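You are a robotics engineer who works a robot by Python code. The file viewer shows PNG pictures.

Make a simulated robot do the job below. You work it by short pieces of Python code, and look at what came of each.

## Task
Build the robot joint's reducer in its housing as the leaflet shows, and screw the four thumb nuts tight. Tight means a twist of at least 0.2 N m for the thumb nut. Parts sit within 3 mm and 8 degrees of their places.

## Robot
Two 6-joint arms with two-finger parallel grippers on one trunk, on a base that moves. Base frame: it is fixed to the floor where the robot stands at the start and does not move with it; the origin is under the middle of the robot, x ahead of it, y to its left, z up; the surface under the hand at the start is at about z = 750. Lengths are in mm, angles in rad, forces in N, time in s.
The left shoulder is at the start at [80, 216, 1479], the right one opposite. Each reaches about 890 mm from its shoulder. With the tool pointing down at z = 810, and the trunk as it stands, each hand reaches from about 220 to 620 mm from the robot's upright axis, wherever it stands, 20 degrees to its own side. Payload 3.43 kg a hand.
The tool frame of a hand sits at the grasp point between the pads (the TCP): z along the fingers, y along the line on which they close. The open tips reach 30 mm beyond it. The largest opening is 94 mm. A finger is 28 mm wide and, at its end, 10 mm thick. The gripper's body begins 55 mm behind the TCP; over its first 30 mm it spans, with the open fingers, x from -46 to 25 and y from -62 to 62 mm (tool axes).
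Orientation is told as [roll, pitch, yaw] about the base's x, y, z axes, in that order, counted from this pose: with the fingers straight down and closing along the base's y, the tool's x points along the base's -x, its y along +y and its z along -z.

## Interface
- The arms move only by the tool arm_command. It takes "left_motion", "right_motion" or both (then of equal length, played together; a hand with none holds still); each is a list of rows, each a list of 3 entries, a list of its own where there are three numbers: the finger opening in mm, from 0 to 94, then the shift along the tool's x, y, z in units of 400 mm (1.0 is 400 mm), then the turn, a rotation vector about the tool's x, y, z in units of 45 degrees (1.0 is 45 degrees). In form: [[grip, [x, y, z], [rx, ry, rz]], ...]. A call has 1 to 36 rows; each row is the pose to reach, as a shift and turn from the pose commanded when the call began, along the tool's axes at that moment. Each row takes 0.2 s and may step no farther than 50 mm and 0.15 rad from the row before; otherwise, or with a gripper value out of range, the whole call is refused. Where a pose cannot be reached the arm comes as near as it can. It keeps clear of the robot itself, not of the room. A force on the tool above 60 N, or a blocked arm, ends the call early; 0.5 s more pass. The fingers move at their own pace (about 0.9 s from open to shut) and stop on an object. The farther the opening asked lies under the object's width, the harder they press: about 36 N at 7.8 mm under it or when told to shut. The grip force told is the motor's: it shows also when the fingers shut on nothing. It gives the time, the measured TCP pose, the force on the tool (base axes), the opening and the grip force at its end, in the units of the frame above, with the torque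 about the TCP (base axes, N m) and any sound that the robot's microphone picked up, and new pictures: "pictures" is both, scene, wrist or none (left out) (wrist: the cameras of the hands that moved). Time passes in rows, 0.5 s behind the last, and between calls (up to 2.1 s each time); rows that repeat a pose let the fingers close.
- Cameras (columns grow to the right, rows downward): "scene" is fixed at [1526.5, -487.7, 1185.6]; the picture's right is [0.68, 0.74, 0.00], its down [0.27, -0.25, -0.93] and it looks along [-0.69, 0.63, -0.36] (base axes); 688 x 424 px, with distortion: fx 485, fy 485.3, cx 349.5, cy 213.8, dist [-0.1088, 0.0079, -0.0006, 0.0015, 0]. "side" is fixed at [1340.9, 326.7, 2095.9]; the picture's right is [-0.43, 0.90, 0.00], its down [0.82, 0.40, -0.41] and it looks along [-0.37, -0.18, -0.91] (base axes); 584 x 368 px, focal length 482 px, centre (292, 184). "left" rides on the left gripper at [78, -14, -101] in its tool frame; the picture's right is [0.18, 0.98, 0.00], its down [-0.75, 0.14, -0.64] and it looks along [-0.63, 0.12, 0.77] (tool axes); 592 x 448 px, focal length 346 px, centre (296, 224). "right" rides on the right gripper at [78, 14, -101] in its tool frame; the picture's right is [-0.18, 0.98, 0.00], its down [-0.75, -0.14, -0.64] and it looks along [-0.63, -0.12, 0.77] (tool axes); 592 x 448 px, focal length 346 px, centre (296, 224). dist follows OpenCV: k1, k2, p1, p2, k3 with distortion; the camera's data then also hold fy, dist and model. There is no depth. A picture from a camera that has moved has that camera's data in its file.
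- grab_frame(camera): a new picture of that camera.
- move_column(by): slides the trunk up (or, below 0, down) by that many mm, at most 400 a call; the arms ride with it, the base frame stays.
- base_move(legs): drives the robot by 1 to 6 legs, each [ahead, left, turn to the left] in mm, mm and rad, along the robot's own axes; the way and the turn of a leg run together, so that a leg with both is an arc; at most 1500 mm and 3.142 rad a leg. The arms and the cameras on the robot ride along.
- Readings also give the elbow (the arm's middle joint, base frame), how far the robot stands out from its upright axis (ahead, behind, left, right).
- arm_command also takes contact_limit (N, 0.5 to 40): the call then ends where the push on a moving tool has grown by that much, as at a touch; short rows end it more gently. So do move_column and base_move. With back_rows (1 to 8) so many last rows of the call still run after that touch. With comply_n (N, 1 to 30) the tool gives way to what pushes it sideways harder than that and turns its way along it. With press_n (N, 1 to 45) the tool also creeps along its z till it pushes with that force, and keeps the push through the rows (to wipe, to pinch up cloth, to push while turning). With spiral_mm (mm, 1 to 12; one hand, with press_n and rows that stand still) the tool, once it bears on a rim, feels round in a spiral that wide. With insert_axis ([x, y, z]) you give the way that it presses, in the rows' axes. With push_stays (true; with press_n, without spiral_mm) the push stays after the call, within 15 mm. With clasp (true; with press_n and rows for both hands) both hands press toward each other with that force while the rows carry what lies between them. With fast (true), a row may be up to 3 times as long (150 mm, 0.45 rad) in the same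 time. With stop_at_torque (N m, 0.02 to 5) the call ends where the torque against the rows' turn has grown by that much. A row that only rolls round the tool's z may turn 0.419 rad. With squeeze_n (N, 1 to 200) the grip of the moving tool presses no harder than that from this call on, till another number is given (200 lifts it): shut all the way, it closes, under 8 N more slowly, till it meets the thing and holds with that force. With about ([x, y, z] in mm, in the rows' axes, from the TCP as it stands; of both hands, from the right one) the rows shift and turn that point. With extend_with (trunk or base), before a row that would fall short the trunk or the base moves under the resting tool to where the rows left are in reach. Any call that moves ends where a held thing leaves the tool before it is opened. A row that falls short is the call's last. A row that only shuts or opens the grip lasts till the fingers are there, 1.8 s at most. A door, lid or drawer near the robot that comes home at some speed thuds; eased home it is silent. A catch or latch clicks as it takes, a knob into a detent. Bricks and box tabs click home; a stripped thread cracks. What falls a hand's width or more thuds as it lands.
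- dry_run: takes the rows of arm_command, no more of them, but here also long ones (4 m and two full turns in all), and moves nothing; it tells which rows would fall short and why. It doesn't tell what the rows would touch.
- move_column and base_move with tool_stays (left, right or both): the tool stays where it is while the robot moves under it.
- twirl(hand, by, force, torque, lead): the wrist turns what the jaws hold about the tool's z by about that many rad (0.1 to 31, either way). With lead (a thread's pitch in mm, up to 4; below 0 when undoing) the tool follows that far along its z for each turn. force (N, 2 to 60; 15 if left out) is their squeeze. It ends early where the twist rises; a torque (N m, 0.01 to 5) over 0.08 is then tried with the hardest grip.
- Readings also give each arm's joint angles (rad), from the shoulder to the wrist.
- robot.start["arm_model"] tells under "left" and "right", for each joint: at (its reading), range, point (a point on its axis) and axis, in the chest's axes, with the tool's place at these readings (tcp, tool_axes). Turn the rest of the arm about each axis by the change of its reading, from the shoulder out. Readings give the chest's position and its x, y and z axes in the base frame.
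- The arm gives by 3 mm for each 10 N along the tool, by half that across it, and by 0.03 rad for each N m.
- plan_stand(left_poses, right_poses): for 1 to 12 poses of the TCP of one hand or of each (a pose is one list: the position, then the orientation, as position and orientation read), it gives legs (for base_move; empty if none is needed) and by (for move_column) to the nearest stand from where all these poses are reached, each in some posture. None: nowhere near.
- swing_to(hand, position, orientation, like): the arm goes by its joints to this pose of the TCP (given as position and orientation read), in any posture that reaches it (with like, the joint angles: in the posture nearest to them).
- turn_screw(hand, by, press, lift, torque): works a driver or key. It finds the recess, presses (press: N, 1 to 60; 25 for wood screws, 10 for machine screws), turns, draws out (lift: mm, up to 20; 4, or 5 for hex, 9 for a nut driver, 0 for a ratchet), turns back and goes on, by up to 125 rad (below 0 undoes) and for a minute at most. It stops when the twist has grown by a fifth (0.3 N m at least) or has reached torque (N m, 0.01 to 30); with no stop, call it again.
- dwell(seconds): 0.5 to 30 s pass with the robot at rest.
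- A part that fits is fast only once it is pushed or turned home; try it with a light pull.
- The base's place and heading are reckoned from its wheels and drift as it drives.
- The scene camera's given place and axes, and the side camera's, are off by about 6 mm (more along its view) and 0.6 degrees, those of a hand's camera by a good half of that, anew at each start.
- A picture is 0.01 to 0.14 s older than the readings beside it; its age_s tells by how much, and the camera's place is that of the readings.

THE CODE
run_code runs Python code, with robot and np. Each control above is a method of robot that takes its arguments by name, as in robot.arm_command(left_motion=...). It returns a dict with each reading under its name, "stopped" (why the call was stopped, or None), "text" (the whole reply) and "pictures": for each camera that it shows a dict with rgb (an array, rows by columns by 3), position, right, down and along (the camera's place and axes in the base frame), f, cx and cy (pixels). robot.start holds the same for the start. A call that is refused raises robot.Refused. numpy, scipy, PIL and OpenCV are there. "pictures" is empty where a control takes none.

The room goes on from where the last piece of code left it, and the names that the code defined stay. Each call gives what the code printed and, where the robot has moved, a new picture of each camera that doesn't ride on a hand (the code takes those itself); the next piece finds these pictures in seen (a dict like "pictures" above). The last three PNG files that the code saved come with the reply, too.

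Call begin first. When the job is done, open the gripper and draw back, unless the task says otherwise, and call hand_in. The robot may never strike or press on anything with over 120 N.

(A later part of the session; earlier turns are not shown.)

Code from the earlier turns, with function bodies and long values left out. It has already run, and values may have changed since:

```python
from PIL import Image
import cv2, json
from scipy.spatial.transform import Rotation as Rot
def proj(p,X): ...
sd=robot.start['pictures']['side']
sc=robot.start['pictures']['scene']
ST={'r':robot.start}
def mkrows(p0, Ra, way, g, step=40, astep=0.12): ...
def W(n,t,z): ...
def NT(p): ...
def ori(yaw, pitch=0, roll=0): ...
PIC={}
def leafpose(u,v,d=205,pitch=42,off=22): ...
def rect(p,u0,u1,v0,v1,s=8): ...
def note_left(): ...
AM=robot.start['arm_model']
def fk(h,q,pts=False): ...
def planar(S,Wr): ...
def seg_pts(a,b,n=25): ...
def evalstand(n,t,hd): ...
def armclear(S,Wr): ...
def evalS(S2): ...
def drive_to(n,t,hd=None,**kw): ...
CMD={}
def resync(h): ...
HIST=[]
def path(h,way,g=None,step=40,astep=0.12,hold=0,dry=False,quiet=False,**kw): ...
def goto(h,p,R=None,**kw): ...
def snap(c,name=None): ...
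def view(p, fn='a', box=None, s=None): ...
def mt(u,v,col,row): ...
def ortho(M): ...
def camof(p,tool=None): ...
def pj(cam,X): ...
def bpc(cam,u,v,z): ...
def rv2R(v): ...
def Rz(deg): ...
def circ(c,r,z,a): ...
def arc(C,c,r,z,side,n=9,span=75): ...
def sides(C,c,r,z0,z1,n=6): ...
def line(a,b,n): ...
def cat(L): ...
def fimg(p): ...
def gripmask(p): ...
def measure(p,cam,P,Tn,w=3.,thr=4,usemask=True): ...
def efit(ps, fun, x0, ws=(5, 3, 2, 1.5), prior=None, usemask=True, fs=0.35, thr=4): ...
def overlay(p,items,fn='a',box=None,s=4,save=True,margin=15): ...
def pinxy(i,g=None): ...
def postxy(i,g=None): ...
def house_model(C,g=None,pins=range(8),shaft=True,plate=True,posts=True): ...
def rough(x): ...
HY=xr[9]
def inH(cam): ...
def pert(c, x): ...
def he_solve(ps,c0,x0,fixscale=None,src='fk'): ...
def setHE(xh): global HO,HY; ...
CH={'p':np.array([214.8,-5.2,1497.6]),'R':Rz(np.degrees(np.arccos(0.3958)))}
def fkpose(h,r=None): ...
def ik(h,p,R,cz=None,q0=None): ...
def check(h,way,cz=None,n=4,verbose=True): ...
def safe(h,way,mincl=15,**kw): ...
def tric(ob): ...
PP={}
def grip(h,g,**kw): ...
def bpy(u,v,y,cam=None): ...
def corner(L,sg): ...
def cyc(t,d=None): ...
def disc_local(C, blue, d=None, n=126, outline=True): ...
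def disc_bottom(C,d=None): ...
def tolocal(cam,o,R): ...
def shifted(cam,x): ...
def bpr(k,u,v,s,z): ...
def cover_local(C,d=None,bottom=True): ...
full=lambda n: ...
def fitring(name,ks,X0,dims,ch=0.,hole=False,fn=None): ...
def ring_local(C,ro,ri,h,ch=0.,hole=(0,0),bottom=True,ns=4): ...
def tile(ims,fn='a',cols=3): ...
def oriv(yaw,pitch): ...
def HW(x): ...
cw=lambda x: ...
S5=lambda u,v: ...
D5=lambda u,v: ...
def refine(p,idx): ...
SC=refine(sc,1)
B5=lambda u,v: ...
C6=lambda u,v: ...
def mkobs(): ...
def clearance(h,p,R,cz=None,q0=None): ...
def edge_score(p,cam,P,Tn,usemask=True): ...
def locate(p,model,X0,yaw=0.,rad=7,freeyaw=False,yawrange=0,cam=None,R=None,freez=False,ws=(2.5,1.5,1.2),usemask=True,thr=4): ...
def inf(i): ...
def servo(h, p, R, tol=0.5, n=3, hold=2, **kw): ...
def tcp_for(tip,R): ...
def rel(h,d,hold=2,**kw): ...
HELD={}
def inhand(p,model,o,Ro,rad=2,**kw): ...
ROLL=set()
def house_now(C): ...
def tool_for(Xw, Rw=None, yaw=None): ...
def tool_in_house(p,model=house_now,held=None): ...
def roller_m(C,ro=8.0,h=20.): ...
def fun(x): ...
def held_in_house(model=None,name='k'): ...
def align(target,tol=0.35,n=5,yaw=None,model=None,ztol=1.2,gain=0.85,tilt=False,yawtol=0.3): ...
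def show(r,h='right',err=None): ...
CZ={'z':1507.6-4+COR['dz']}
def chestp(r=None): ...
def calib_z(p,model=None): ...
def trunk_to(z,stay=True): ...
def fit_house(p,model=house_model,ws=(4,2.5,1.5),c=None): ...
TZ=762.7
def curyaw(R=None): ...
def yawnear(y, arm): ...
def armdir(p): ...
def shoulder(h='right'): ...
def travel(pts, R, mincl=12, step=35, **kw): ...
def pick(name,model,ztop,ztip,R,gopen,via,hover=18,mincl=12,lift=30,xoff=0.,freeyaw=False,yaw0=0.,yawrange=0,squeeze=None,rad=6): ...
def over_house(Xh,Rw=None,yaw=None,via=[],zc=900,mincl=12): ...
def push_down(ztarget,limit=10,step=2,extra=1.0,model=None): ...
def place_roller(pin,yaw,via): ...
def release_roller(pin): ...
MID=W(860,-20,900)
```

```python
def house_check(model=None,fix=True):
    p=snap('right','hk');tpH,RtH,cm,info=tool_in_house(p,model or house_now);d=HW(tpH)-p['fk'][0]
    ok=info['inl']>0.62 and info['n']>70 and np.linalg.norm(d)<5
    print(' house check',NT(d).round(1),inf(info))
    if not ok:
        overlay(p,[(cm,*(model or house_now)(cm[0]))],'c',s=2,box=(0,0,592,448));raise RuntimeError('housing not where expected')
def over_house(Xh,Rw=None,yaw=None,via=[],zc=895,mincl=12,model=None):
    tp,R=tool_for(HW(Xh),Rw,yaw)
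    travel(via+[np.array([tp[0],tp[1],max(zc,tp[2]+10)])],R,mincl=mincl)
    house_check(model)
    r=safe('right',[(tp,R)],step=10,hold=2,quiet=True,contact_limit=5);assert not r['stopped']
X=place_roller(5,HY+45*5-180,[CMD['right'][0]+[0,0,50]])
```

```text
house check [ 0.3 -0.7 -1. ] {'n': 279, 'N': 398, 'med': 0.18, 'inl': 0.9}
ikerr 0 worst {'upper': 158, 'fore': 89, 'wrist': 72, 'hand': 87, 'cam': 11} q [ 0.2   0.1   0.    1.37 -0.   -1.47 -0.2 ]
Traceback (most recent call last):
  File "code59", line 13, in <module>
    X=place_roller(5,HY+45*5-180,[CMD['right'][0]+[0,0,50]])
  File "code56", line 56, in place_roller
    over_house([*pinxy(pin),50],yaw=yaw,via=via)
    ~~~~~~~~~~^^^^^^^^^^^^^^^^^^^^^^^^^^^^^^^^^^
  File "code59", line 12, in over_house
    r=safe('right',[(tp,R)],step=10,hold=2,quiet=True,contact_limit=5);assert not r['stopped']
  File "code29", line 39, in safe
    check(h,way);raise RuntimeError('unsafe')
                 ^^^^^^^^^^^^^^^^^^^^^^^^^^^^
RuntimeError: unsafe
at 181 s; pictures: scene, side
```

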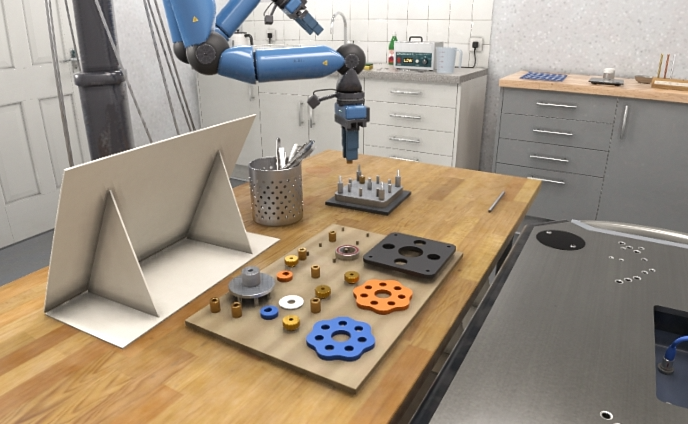

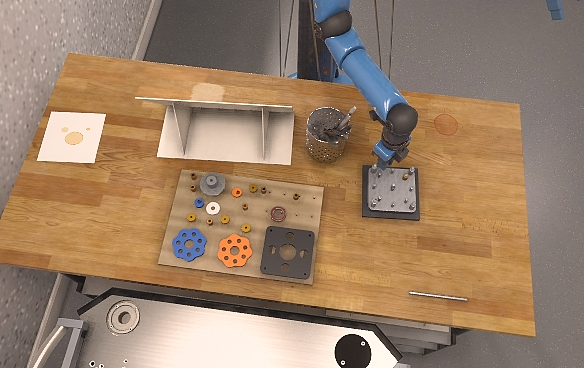

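```python
X=place_roller(5,53,[])
```

```text
house check [-0.3  0.4 -0.6] {'n': 260, 'N': 398, 'med': 0.2, 'inl': 0.87}
  e [-1.78 -1.26 -5.93] eyaw 0.00 tilt [-0.18  0.34] {'n': 245, 'N': 398, 'med': 0.24, 'inl': 0.84}
  e [0.17 0.59 1.21] eyaw 0.00 tilt [-0.16  0.36] {'n': 214, 'N': 398, 'med': 0.22, 'inl': 0.86}
  e [ 0.02  0.54 -0.56] eyaw 0.00 tilt [-0.09  0.24] {'n': 216, 'N': 398, 'med': 0.22, 'inl': 0.87}
  e [ 0.31 -0.45 -0.09] eyaw 0.00 tilt [-0.13  0.29] {'n': 221, 'N': 398, 'med': 0.22, 'inl': 0.86}
  e [ 0.26 -0.45 -0.16] eyaw 0.00 tilt [-0.09  0.27] {'n': 224, 'N': 398, 'med': 0.23, 'inl': 0.86}
  e [0.61 0.77 0.14] eyaw 0.00 tilt [-0.04  0.27] {'n': 211, 'N': 398, 'med': 0.23, 'inl': 0.84}
right NT [725.   75.9 823. ] rpy [-0.4 -0.4 52.8] F(H) [2.9 0.5 0. ] Tq [0.02, -0.01, 0.0] w 14.7 g 36.2 {}
 now [-38.45 -38.67  19.4 ] {'n': 186, 'N': 398, 'med': 0.22, 'inl': 0.81}
at 192 s; pictures: scene, side, b.png
```

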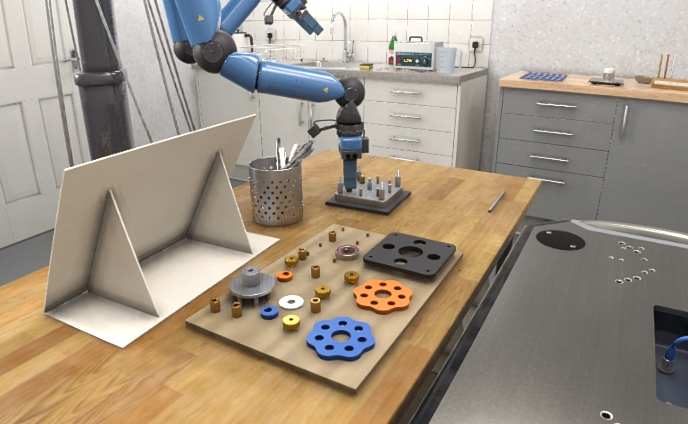

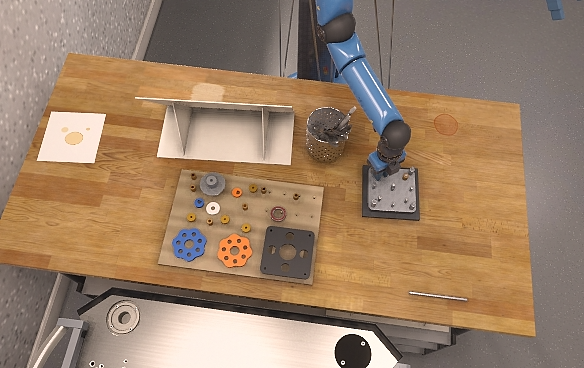

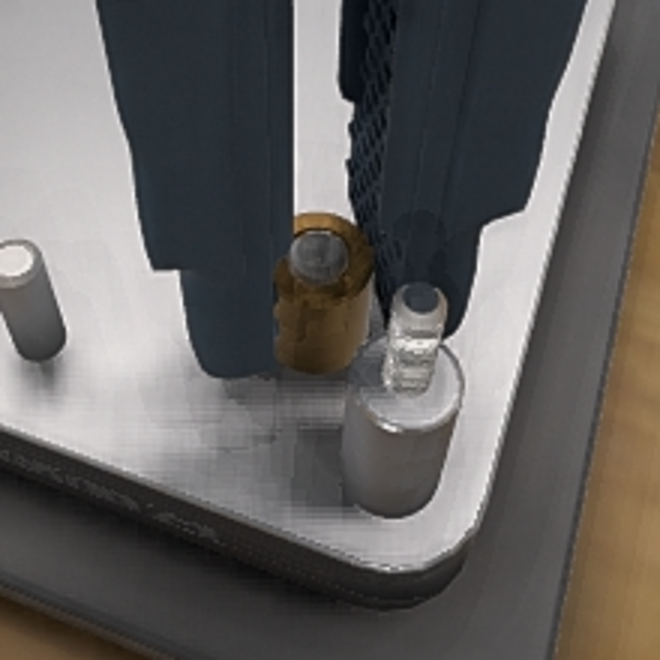

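```python
release_roller(5)
TZ=763.0
pick('r6',roller_m,TZ+20,TZ+10,ori(-20),30,[MID,W(880,-200,890)])
X=place_roller(7,HY+45*7-180,[CMD['right'][0]+[0,0,50],W(880,-200,890),MID])
```

```text
fk err [-0.14  0.06 -0.67]
roller 5 [-0.15 -0.06] {'n': 52, 'N': 52, 'med': 0.16, 'inl': 0.98}
r6 [ 871.3 -310.6  783. ] 0.0 {'n': 50, 'N': 52, 'med': 0.23, 'inl': 0.96}
 before grip [ 0.22 -1.09 20.31] {'n': 48, 'N': 52, 'med': 0.25, 'inl': 0.9}
 width 15.0 36.1 [0.9, -0.3, -0.6]
 in hand [-0.15 -0.39 20.38] {'n': 36, 'N': 52, 'med': 0.19, 'inl': 0.92} 15.0
 house check [ 0.2  0.1 -0.6] {'n': 259, 'N': 397, 'med': 0.22, 'inl': 0.91}
  e [-0.72 -0.99 -4.8 ] eyaw 0.00 tilt [0.07 0.26] {'n': 242, 'N': 397, 'med': 0.23, 'inl': 0.85}
  e [-0.34  0.41 -0.31] eyaw 0.00 tilt [0.02 0.28] {'n': 235, 'N': 397, 'med': 0.22, 'inl': 0.86}
  e [ 0.95 -0.26 -0.35] eyaw 0.00 tilt [0.06 0.24] {'n': 238, 'N': 397, 'med': 0.21, 'inl': 0.88}
  e [-0.76  0.05  0.09] eyaw 0.00 tilt [0.07 0.26] {'n': 233, 'N': 397, 'med': 0.22, 'inl': 0.85}
  e [ 0.7  -0.34 -0.49] eyaw 0.00 tilt [0.05 0.19] {'n': 238, 'N': 397, 'med': 0.22, 'inl': 0.88}
  e [-0.18 -0.21  0.43] eyaw 0.00 tilt [0.05 0.2 ] {'n': 234, 'N': 397, 'med': 0.23, 'inl': 0.85}
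right NT [802.2  79.7 822.8] rpy [  0.2   0.  156.7] F(H) [-2.3  1.2  1.1] Tq [0.01, 0.16, -0.02] w 15.0 g 35.9 {}
 now [ 38.8  -38.13  20.58] {'n': 201, 'N': 397, 'med': 0.23, 'inl': 0.84}
at 218 s; pictures: scene, side, c.png, a.png, b.png
```

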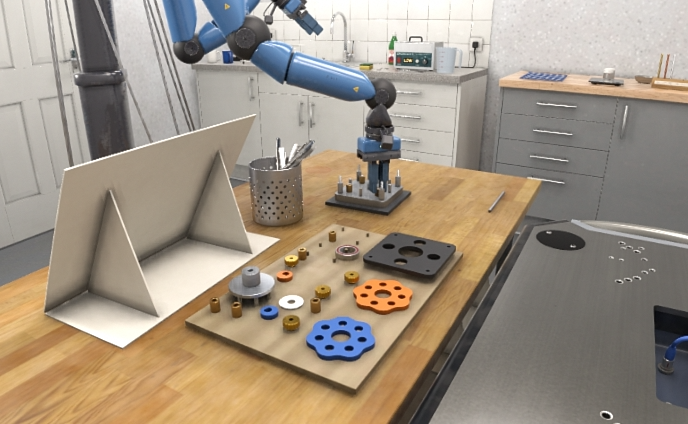

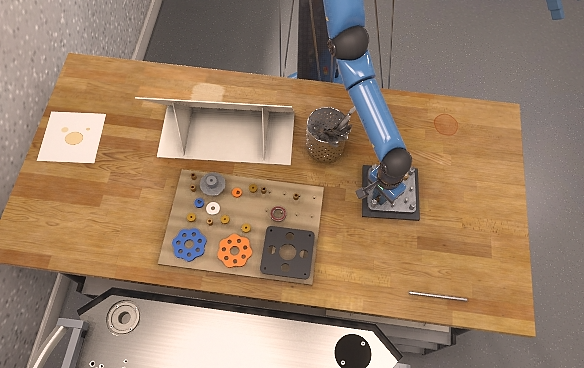

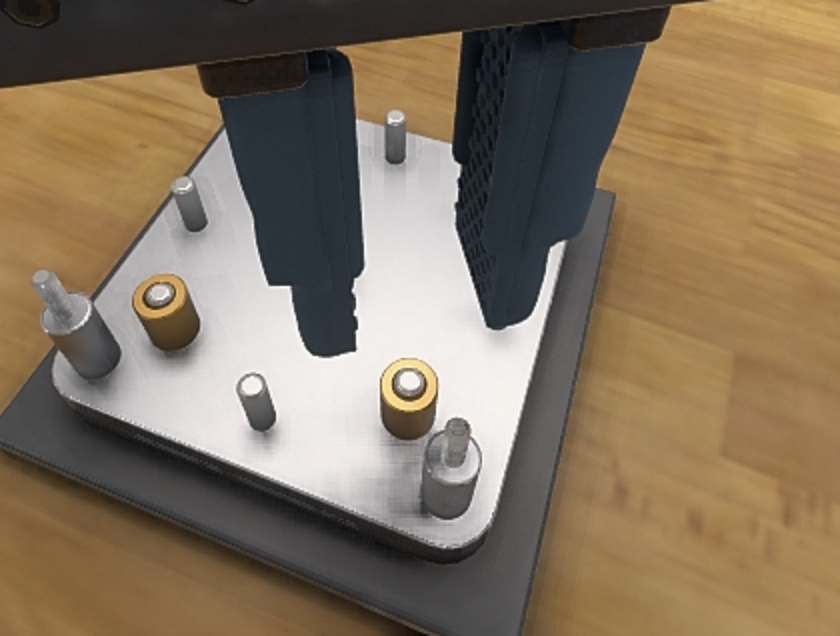

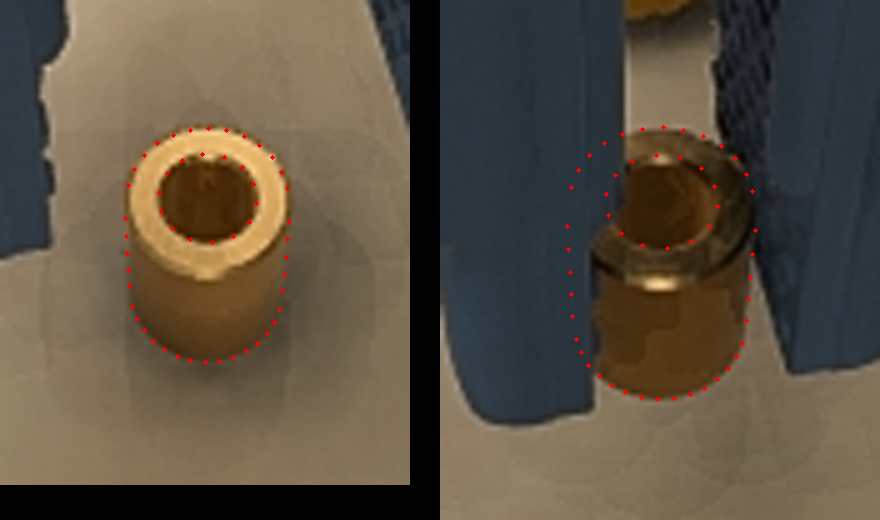

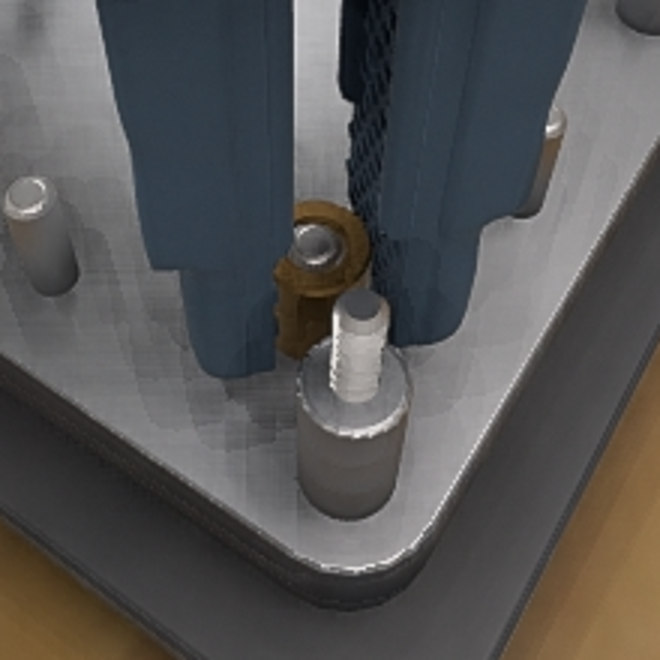

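```python
release_roller(7)
travel([HW([40,0,110])],ori(22))
trunk_to(1392);calib_z(snap('right','k'))
V1=W(930,-20,890);V2=W(940,-250,880)
pick('r8',roller_m,TZ+20,TZ+10,ori(-15),30,[V1,V2])
X=place_roller(1,HY+45,[CMD['right'][0]+[0,0,40],V2,V1])
```

```text
fk err [ 0.05  0.45 -0.67]
roller 7 [ 0.12 -0.17] {'n': 48, 'N': 52, 'med': 0.24, 'inl': 0.85}
trunk 1392.2 1392.4 None [801.5 118.8 893.2]
calib [-0.24  0.08 -0.45] {'n': 219, 'N': 396, 'med': 0.17, 'inl': 0.89}
r8 [ 931.4 -402.9  783. ] 0.0 {'n': 47, 'N': 52, 'med': 0.23, 'inl': 0.81}
ikerr 2.1 worst {'upper': 75, 'fore': 49, 'wrist': 202, 'hand': 190, 'cam': 173} q [ 1.29  0.88  0.    0.22 -0.   -1.09  0.13]
Traceback (most recent call last):
  File "code62", line 6, in <module>
    pick('r8',roller_m,TZ+20,TZ+10,ori(-15),30,[V1,V2])
    ~~~~^^^^^^^^^^^^^^^^^^^^^^^^^^^^^^^^^^^^^^^^^^^^^^^
  File "code56", line 39, in pick
    r=safe('right',[(tgt,R)],step=5,hold=2,contact_limit=5,mincl=mincl,quiet=True);assert not r['stopped']
  File "code29", line 39, in safe
    check(h,way);raise RuntimeError('unsafe')
                 ^^^^^^^^^^^^^^^^^^^^^^^^^^^^
RuntimeError: unsafe
at 232 s; pictures: scene, side, c.png
```

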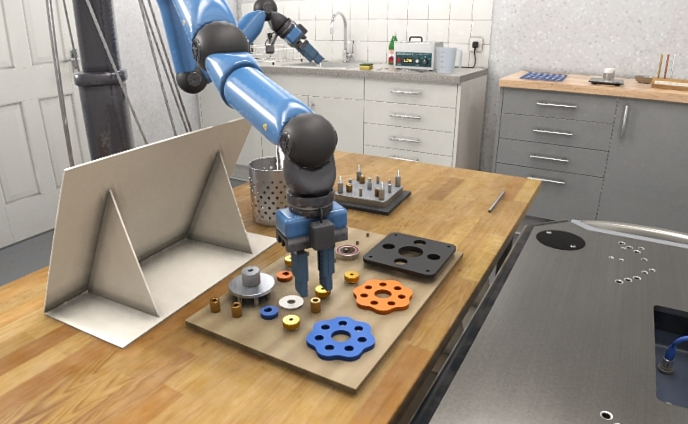

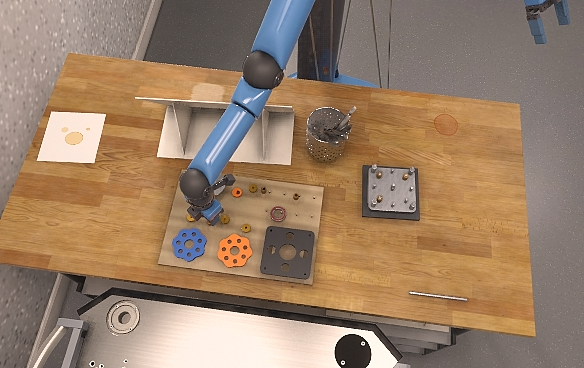

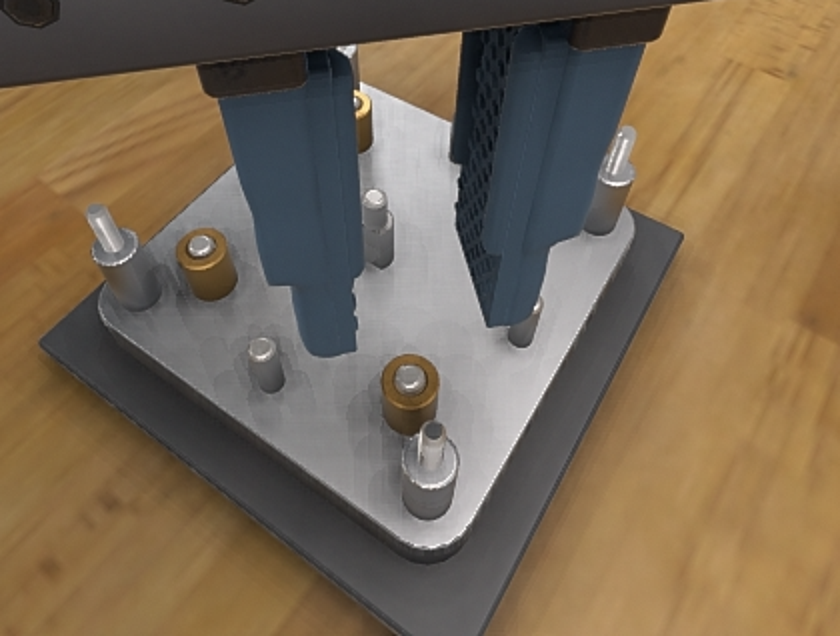

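```python
pick('r8',roller_m,TZ+20,TZ+10,ori(-10,6),30,[])
X=place_roller(1,HY+45,[CMD['right'][0]+[0,0,40],V2,V1])
```

```text
r8 [ 930.9 -403.2  783. ] -0.0 {'n': 46, 'N': 52, 'med': 0.22, 'inl': 0.91}
 before grip [ 0.09  0.82 18.28] {'n': 42, 'N': 52, 'med': 0.23, 'inl': 0.9}
 width 15.1 36.0 [-1.0, 0.7, 0.7]
 in hand [-1.85 -0.28 18.32] {'n': 31, 'N': 52, 'med': 0.22, 'inl': 0.87} 15.1
ikerr 0 worst {'upper': 35, 'fore': 4, 'wrist': 207, 'hand': 227, 'cam': 147} q [ 0.17  0.32  0.    1.48  0.02 -1.71 -0.17]
Traceback (most recent call last):
  File "code63", line 3, in <module>
    X=place_roller(1,HY+45,[CMD['right'][0]+[0,0,40],V2,V1])
  File "code56", line 56, in place_roller
    over_house([*pinxy(pin),50],yaw=yaw,via=via)
    ~~~~~~~~~~^^^^^^^^^^^^^^^^^^^^^^^^^^^^^^^^^^
  File "code59", line 10, in over_house
    travel(via+[np.array([tp[0],tp[1],max(zc,tp[2]+10)])],R,mincl=mincl)
    ~~~~~~^^^^^^^^^^^^^^^^^^^^^^^^^^^^^^^^^^^^^^^^^^^^^^^^^^^^^^^^^^^^^^
  File "code56", line 19, in travel
    if me>1 or cl<mincl: check('right',way);raise RuntimeError('unsafe')
                                            ^^^^^^^^^^^^^^^^^^^^^^^^^^^^
RuntimeError: unsafe
at 238 s; pictures: scene, side, a.png
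```

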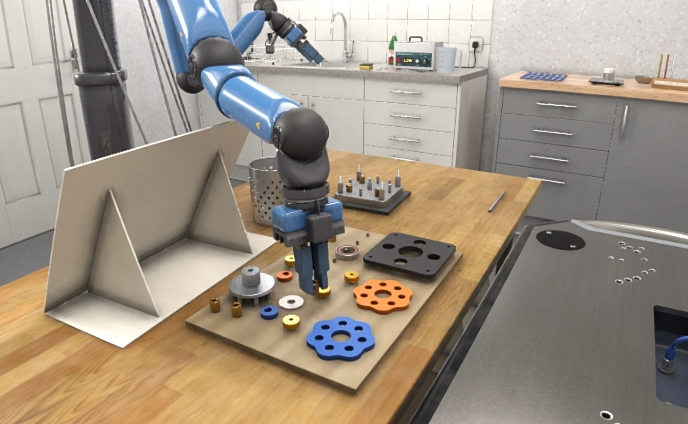

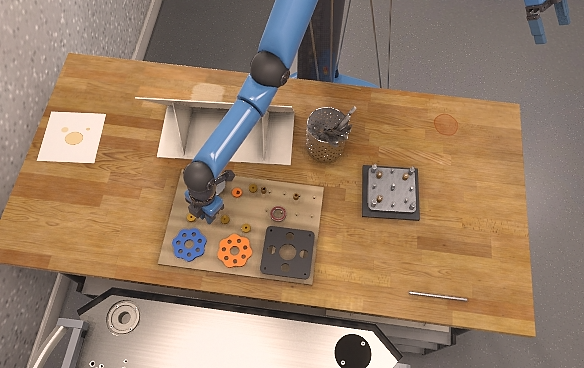

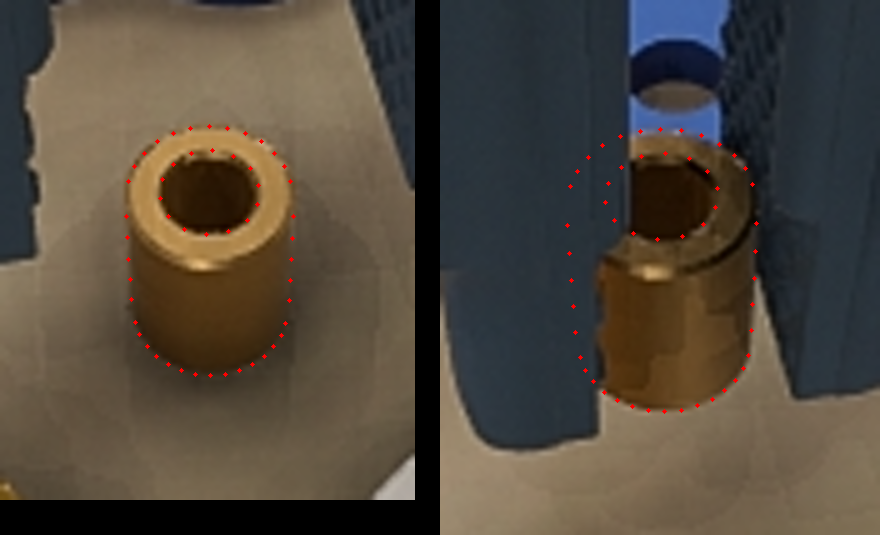

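```python
safe('right',[(CMD['right'][0]+[0,0,70],None)],quiet=True)
trunk_to(1442)
def house_check(model=None,fix=True):
    p=snap('right','hk');tpH,RtH,cm,info=tool_in_house(p,model or house_now);d=HW(tpH)-p['fk'][0]
    ok=info['inl']>0.62 and info['n']>70 and np.linalg.norm(d)<6
    print(' house check',NT(d).round(1),inf(info))
    if not ok:
        overlay(p,[(cm,*(model or house_now)(cm[0]))],'c',s=2,box=(0,0,592,448));raise RuntimeError('housing not where expected')
    if abs(d[2])>1.2:
        CZ['z']+=d[2]
        for h in CMD: CMD[h]=(CMD[h][0]+[0,0,d[2]],CMD[h][1])
V1=W(920,-20,900);V2=W(935,-250,900)
X=place_roller(1,HY+45,[V2,V1])
```

```text
trunk 1441.4 1440.9 None [ 926.6 -401.2  902.6]
 house check [-0.5  0.4  0.1] {'n': 169, 'N': 396, 'med': 0.17, 'inl': 0.91}
  e [-0.49  1.37 -6.36] eyaw 0.00 tilt [0.05 0.21] {'n': 157, 'N': 396, 'med': 0.17, 'inl': 0.9}
  e [ 0.35 -1.35  0.85] eyaw 0.00 tilt [0.07 0.3 ] {'n': 170, 'N': 396, 'med': 0.19, 'inl': 0.89}
  e [ 0.92  0.19 -0.79] eyaw 0.00 tilt [0.05 0.17] {'n': 167, 'N': 396, 'med': 0.18, 'inl': 0.87}
  e [ 0.91 -1.16  0.65] eyaw 0.00 tilt [0.08 0.24] {'n': 172, 'N': 396, 'med': 0.19, 'inl': 0.87}
  e [ 0.44 -0.17  0.06] eyaw 0.00 tilt [-0.02  0.24] {'n': 170, 'N': 396, 'med': 0.17, 'inl': 0.89}
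right NT [795.5 154.2 821.5] rpy [-0.1 -6.2 66.9] F(H) [2.5 1.2 1.5] Tq [0.01, -0.05, -0.01] w 15.1 g 35.5 {}
 now [39.23 39.18 21.06] {'n': 170, 'N': 396, 'med': 0.24, 'inl': 0.81}
at 253 s; pictures: scene, side, b.png
```

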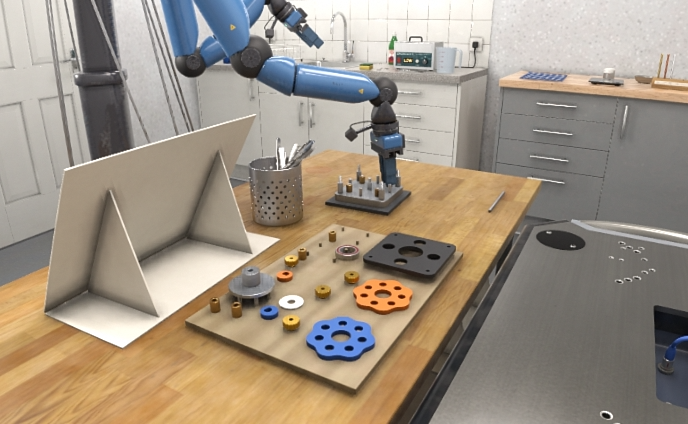

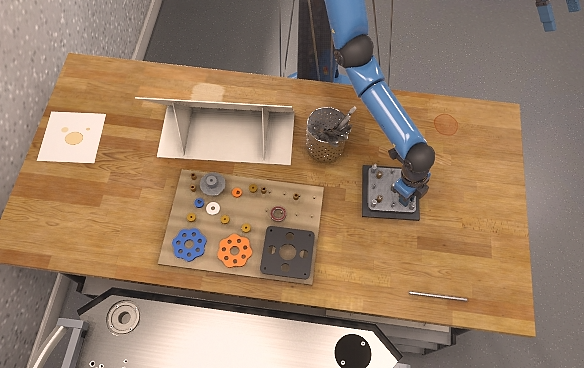

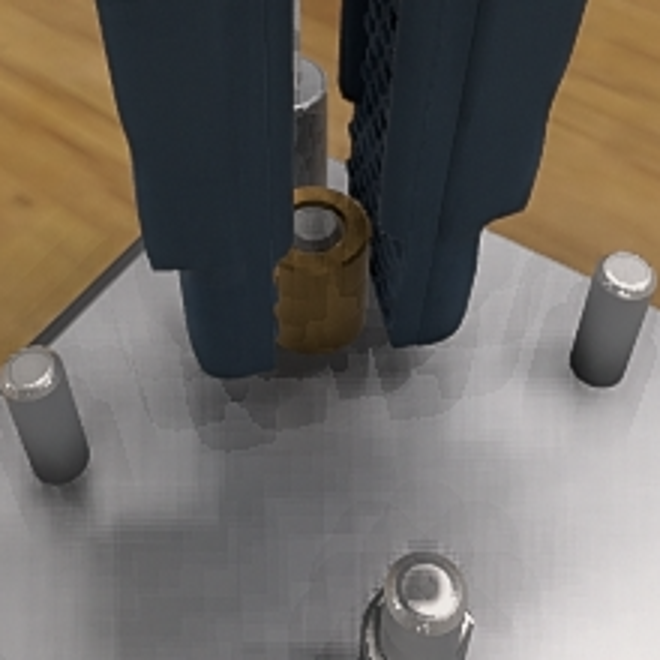

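```python
release_roller(1)
HB=dict(rb=15.,ri=4.3,hb=26.,rf=39.,tf=6.)
def hub_m(C,d=None):
    d=d or HB;c=np.zeros(2)
    return cat([circ(c,d['rb']-.3,0.,full(24)),circ(c,d['ri'],0.,full(10)),sides(C,c,d['rb'],-d['hb']*.9,-d['hb']*.2,5),arc(C,c,d['rb'],-d['hb'],'near',9,70),arc(C,c,d['rf'],-d['hb'],'near',31,135),arc(C,c,d['rf'],-d['hb']-d['tf'],'near',11,55)])
ks=['t2','t3','t4'];hk=list(HB)
def fun(x):
    d=dict(zip(hk,x[3:8]));o=[]
    for j,k in enumerate(ks):
        cm=tolocal(shifted(camof(PIC[k]),x[8+3*j:]),x[:3],np.eye(3));o.append((cm,*hub_m(cm[0],d)))
    return o
x,info=efit([PIC[k] for k in ks],fun,[*PP['hub'],*HB.values(),*np.zeros(9)],ws=(6,4,2.5,1.5,1.5),prior=lambda x:x[8:]*0.7,thr=3)
print(NT(x[:3]),dict(zip(hk,x[3:8].round(2))),x[8:].round(1),inf(info))
tile([overlay(PIC[k],fun(x)[j:j+1],save=False,s=5) for j,k in enumerate(ks)],'a')
```

```text
fk err [0.01 0.67 0.25]
roller 1 [-0.11 -0.02] {'n': 52, 'N': 52, 'med': 0.25, 'inl': 0.9}
[ 814.043 -416.449  809.537] {'rb': np.float64(14.97), 'ri': np.float64(4.53), 'hb': np.float64(23.92), 'rf': np.float64(37.89), 'tf': np.float64(0.16)} [-0.1  0.1  0.1  0.5  0.   0.1 -1.4 -0.1 -0.2] {'n': 261, 'N': 285, 'med': 0.22, 'inl': 0.87}
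at 255 s; pictures: scene, side, c.png, a.png
```

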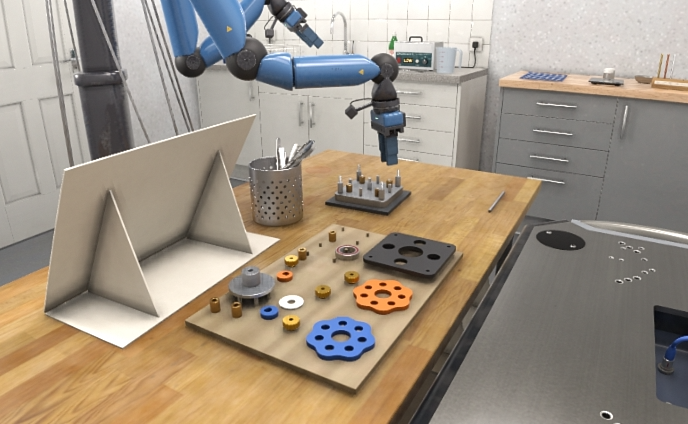

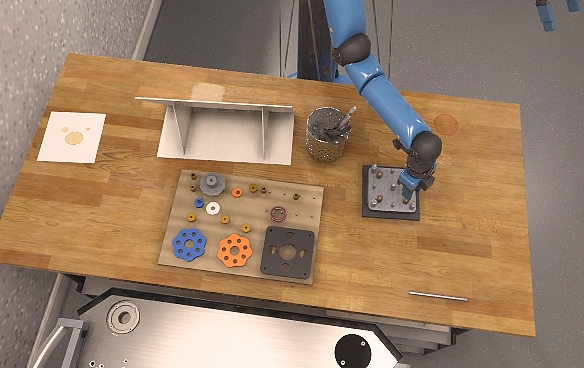

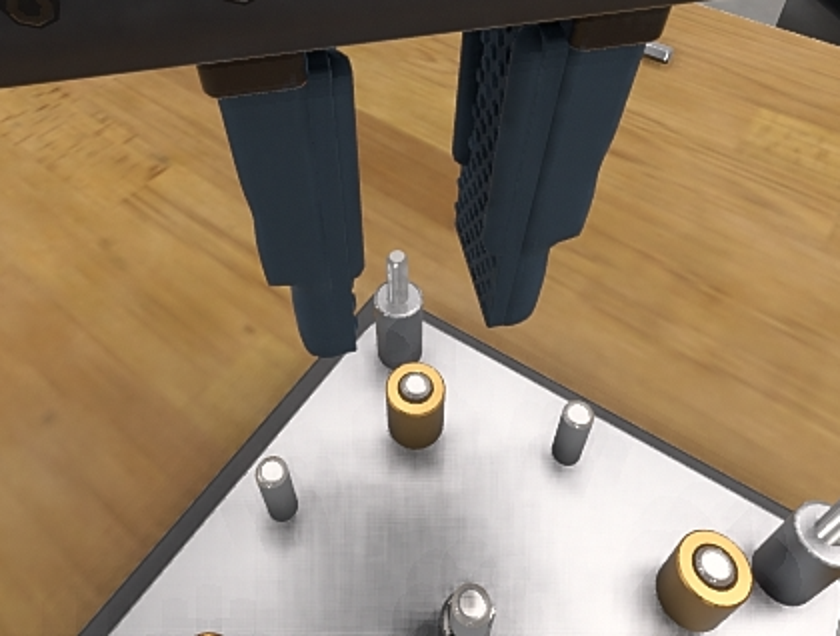

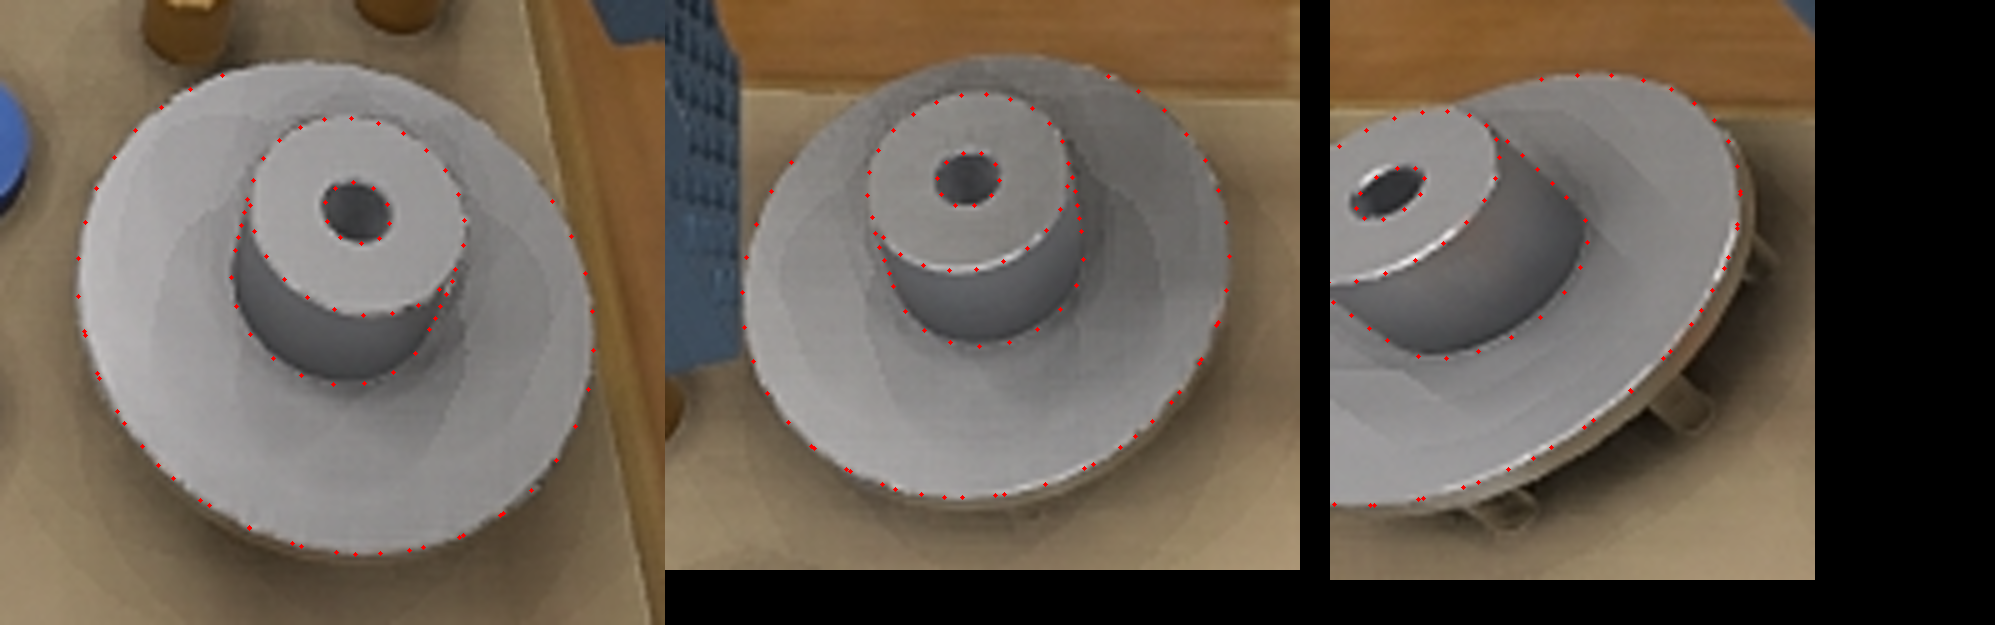

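```python
PP['hub']=x[:3].copy();HB.update(rb=15,ri=4.5,hb=24,rf=38,tf=5.5)
RAD=dict(r=8,n=13.2,hub=38,camO=14,camB=14,wash=20,bear=23.5,discB=50,discO=50)
TOP=dict(r=783,n=779,hub=787,camO=771,camB=771,wash=765,bear=773,discB=771,discO=771)
GONE={'r5','r7','r6','r8'}
PEGS=[W(n,t,771) for n in (809,869.5) for t in (-246,-201,-156,-111)]
def room(name,yaw,gopen,ztip,xoff=0):
    R=ori(yaw);c=PP[name]+R@[xoff,0,0];out=[]
    L=[(k,PP[k],RAD.get(k,RAD.get(k[0])),TOP.get(k,TOP.get(k[0]))) for k in ['r1','r2','r3','r4','n1','n2','n3','n4','hub','camO','camB','wash','bear','discB','discO'] if k!=name and k not in GONE]+[('peg',q,3,771) for q in PEGS]
    for k,q,rad,top in L:
        if top<ztip-1: continue
        d=R.T@(q-c);dx=max(abs(d[0])-14,0);ay=abs(d[1]);dy=max(ay-(gopen/2+10.5),0,(RAD.get(name,RAD.get(name[0]))-ay))
        out.append((round(float(np.hypot(dx,dy)-rad),1),k))
    return min(out)
for nm in ('r2','r1'):
    for xo in (0,-4):
        print(nm,xo,[(y,room(nm,y,26,773,xo)) for y in range(-110,-20,15)])
for cz in (1441,1450):
  for y in (-60,): print(cz,clearance('right',tcp_for([*PP['r2'][:2],773],ori(y)),ori(y),cz,q0=[1.4,.7,0,.5,0,-1,.5]))
for cz in (1460,1470,1478):
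  for pt,rl in ((0,0),(4,0),(0,-4),(0,4)):
    R=ori(-30,pt,rl);print(cz,pt,rl,clearance('right',tcp_for([*PP['r1'][:2],775],R),R,cz,q0=[1.4,.7,0,.5,0,-1,.5]))
```

```text
r2 0 [(-110, (-5.0, 'hub')), (-95, (-2.4, 'hub')), (-80, (2.7, 'hub')), (-65, (7.4, 'hub')), (-50, (7.1, 'r1')), (-35, (4.3, 'r1'))]
r2 -4 [(-110, (-2.3, 'hub')), (-95, (1.3, 'hub')), (-80, (6.0, 'r1')), (-65, (7.9, 'r1')), (-50, (7.1, 'r1')), (-35, (6.1, 'r1'))]
r1 0 [(-110, (7.6, 'r2')), (-95, (4.2, 'r2')), (-80, (6.0, 'r2')), (-65, (7.9, 'r2')), (-50, (5.1, 'hub')), (-35, (2.8, 'hub'))]
r1 -4 [(-110, (11.6, 'r2')), (-95, (7.0, 'r2')), (-80, (6.2, 'r2')), (-65, (7.9, 'r2')), (-50, (7.1, 'r2')), (-35, (3.7, 'r2'))]
1441 (np.float64(0.0), {'upper': 116, 'fore': 27, 'wrist': 101, 'hand': 68, 'cam': 147}, array([ 1.502,  0.664,  0.   ,  0.46 , -0.   , -1.124,  0.709]))
1450 (np.float64(0.7), {'upper': 146, 'fore': 46, 'wrist': 100, 'hand': 68, 'cam': 147}, array([ 1.502,  0.767,  0.   ,  0.218, -0.   , -0.984,  0.709]))
1460 0 0 (np.float64(0.0), {'upper': 122, 'fore': 6, 'wrist': 62, 'hand': 38, 'cam': 70}, array([ 1.56 ,  0.548,  0.   ,  0.615, -0.   , -1.162,  0.127]))
1460 4 0 (np.float64(0.0), {'upper': 117, 'fore': -7, 'wrist': 52, 'hand': 37, 'cam': 67}, array([ 1.556,  0.463,  0.   ,  0.761, -0.01 , -1.154,  0.135]))
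1460 0 -4 (np.float64(0.0), {'upper': 121, 'fore': 12, 'wrist': 74, 'hand': 38, 'cam': 77}, array([ 1.528,  0.565,  0.   ,  0.582, -0.075, -1.159,  0.19 ]))
1460 0 4 (np.float64(0.0), {'upper': 124, 'fore': -1, 'wrist': 49, 'hand': 37, 'cam': 62}, array([ 1.593,  0.539,  0.   ,  0.629,  0.076, -1.162,  0.064]))
1470 0 0 (np.float64(0.0), {'upper': 135, 'fore': 14, 'wrist': 62, 'hand': 38, 'cam': 70}, array([ 1.56 ,  0.592,  0.   ,  0.497, -0.   , -1.088,  0.127]))
1470 4 0 (np.float64(0.0), {'upper': 126, 'fore': -1, 'wrist': 52, 'hand': 37, 'cam': 67}, array([ 1.556,  0.489,  0.   ,  0.679, -0.01 , -1.1  ,  0.136]))
1470 0 -4 (np.float64(0.0), {'upper': 137, 'fore': 22, 'wrist': 74, 'hand': 38, 'cam': 77}, array([ 1.528,  0.616,  0.   ,  0.448, -0.079, -1.077,  0.197]))
1470 0 4 (np.float64(0.0), {'upper': 136, 'fore': 7, 'wrist': 49, 'hand': 37, 'cam': 62}, array([ 1.593,  0.58 ,  0.   ,  0.516,  0.078, -1.091,  0.058]))
1478 0 0 (np.float64(0.0), {'upper': 153, 'fore': 24, 'wrist': 62, 'hand': 38, 'cam': 70}, array([ 1.56 ,  0.659,  0.   ,  0.334, -0.   , -0.993,  0.127]))
1478 4 0 (np.float64(0.0), {'upper': 135, 'fore': 4, 'wrist': 52, 'hand': 37, 'cam': 67}, array([ 1.556,  0.517,  0.   ,  0.601, -0.011, -1.049,  0.136]))
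1478 0 -4 (np.float64(0.8), {'upper': 163, 'fore': 36, 'wrist': 74, 'hand': 38, 'cam': 77}, array([ 1.528,  0.715,  0.   ,  0.218, -0.085, -0.944,  0.21 ]))
1478 0 4 (np.float64(0.0), {'upper': 152, 'fore': 14, 'wrist': 49, 'hand': 37, 'cam': 62}, array([ 1.593,  0.638,  0.   ,  0.374,  0.082, -1.007,  0.05 ]))
at 255 s; pictures: none, as the robot has not moved
```

```python
V3=W(865,-450,890)
pick('r2',roller_m,TZ+20,TZ+10.5,ori(-62),26,[V1,V2,V3],xoff=-2,hover=16);GONE.add('r2')
X=place_roller(4,HY,[CMD['right'][0]+[0,0,45],V3,V2,V1])
```

```text
r2 [ 830.2 -474.3  783. ] -0.0 {'n': 40, 'N': 52, 'med': 0.22, 'inl': 0.9}
 before grip [ 2.27  1.35 20.12] {'n': 45, 'N': 52, 'med': 0.23, 'inl': 0.93}
 width 14.8 36.4 [0.3, -0.1, 0.8]
 in hand [ 2.64 -0.37 20.27] {'n': 27, 'N': 52, 'med': 0.22, 'inl': 0.96} 14.8
 house check [-0.2 -0.5 -1. ] {'n': 270, 'N': 395, 'med': 0.22, 'inl': 0.87}
  e [ 1.54  0.73 -4.95] eyaw 0.00 tilt [0.08 0.35] {'n': 228, 'N': 395, 'med': 0.23, 'inl': 0.86}
  e [-0.15 -0.14 -0.78] eyaw 0.00 tilt [0.08 0.3 ] {'n': 218, 'N': 395, 'med': 0.22, 'inl': 0.87}
right NT [708.6 113.6 822.2] rpy [-0.2 -0.2 22. ] F(H) [-1.  -0.9  0. ] Tq [-0.01, 0.03, -0.01] w 14.8 g 36.5 {}
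 now [-54.88  -0.09  20.01] {'n': 187, 'N': 395, 'med': 0.23, 'inl': 0.87}
at 277 s; pictures: scene, side, a.png, b.png
```

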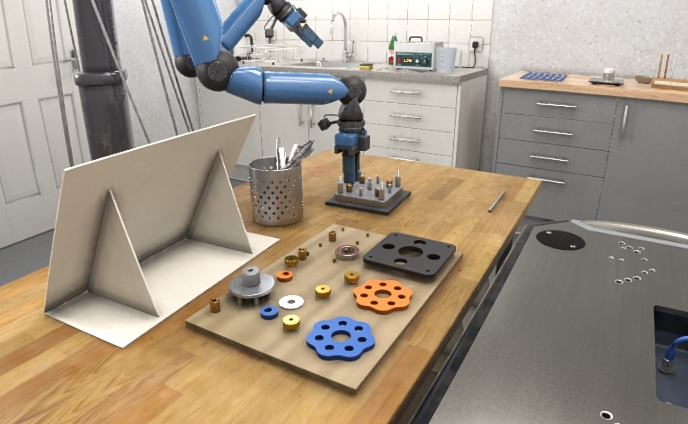

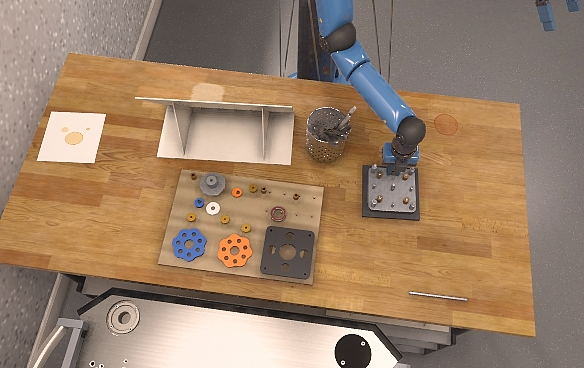

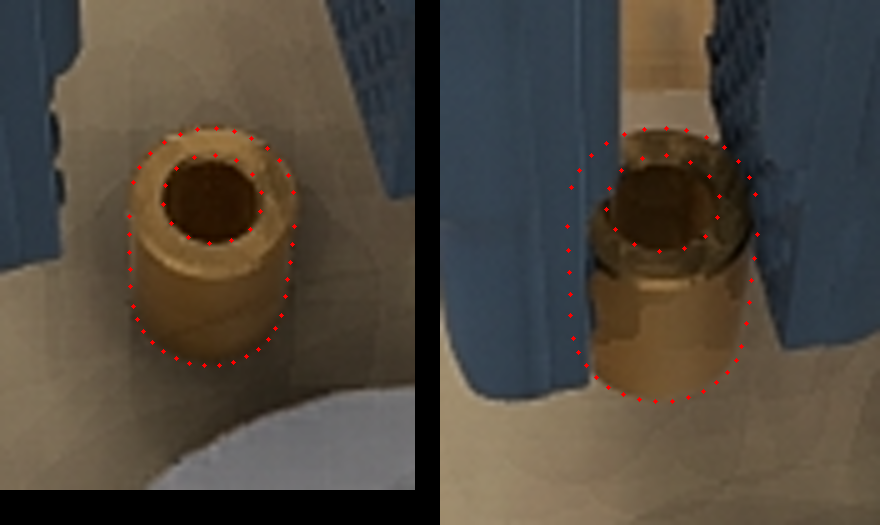

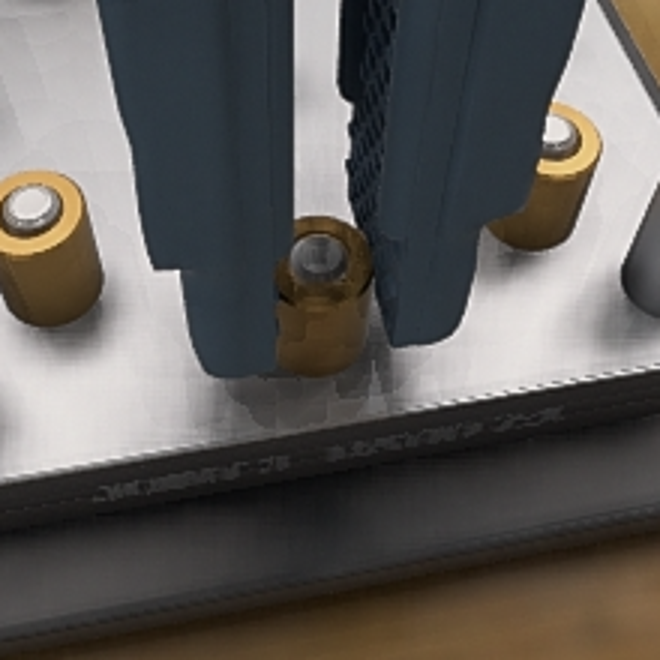

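```python
def arm_overlay(key,cam,box,s=4):
    im=cv2.resize(np.ascontiguousarray(robot.grab_frame(camera=key)['pictures'][key]['rgb'][box[1]:box[3],box[0]:box[2]]),None,fx=s,fy=s,interpolation=cv2.INTER_CUBIC)
    P=chestp()+fk('right',ST['r']['right_joint angles'],True)[2]@CH['R'].T
    for a,b,rad in [(P[3],P[4],45),(P[4],P[5],45),(P[5],P[6],48)]:
        for q in seg_pts(a,b,14):
            n=np.cross(b-a,q-cam['position']);n/=np.linalg.norm(n)
            for sg,col in((1,(255,0,0)),(-1,(255,0,0)),(0,(0,255,0))):
                u,v=proj(cam,q+sg*rad*n);cv2.circle(im,(int((u-box[0])*s),int((v-box[1])*s)),2,col,-1)
    for q in seg_pts(W(666,-197,1017),W(691,-620,1017),30):
        u,v=proj(cam,q);cv2.circle(im,(int((u-box[0])*s),int((v-box[1])*s)),2,(255,0,255),-1)
    return im
Image.fromarray(arm_overlay('scene',SC,(150,20,420,190),5)).save('a.png')
release_roller(4)
```

```text
fk err [-0.43 -0.48 -0.9 ]
roller 4 [0.13 0.13] {'n': 52, 'N': 52, 'med': 0.16, 'inl': 0.96}
at 279 s; pictures: scene, side, a.png, c.png
```

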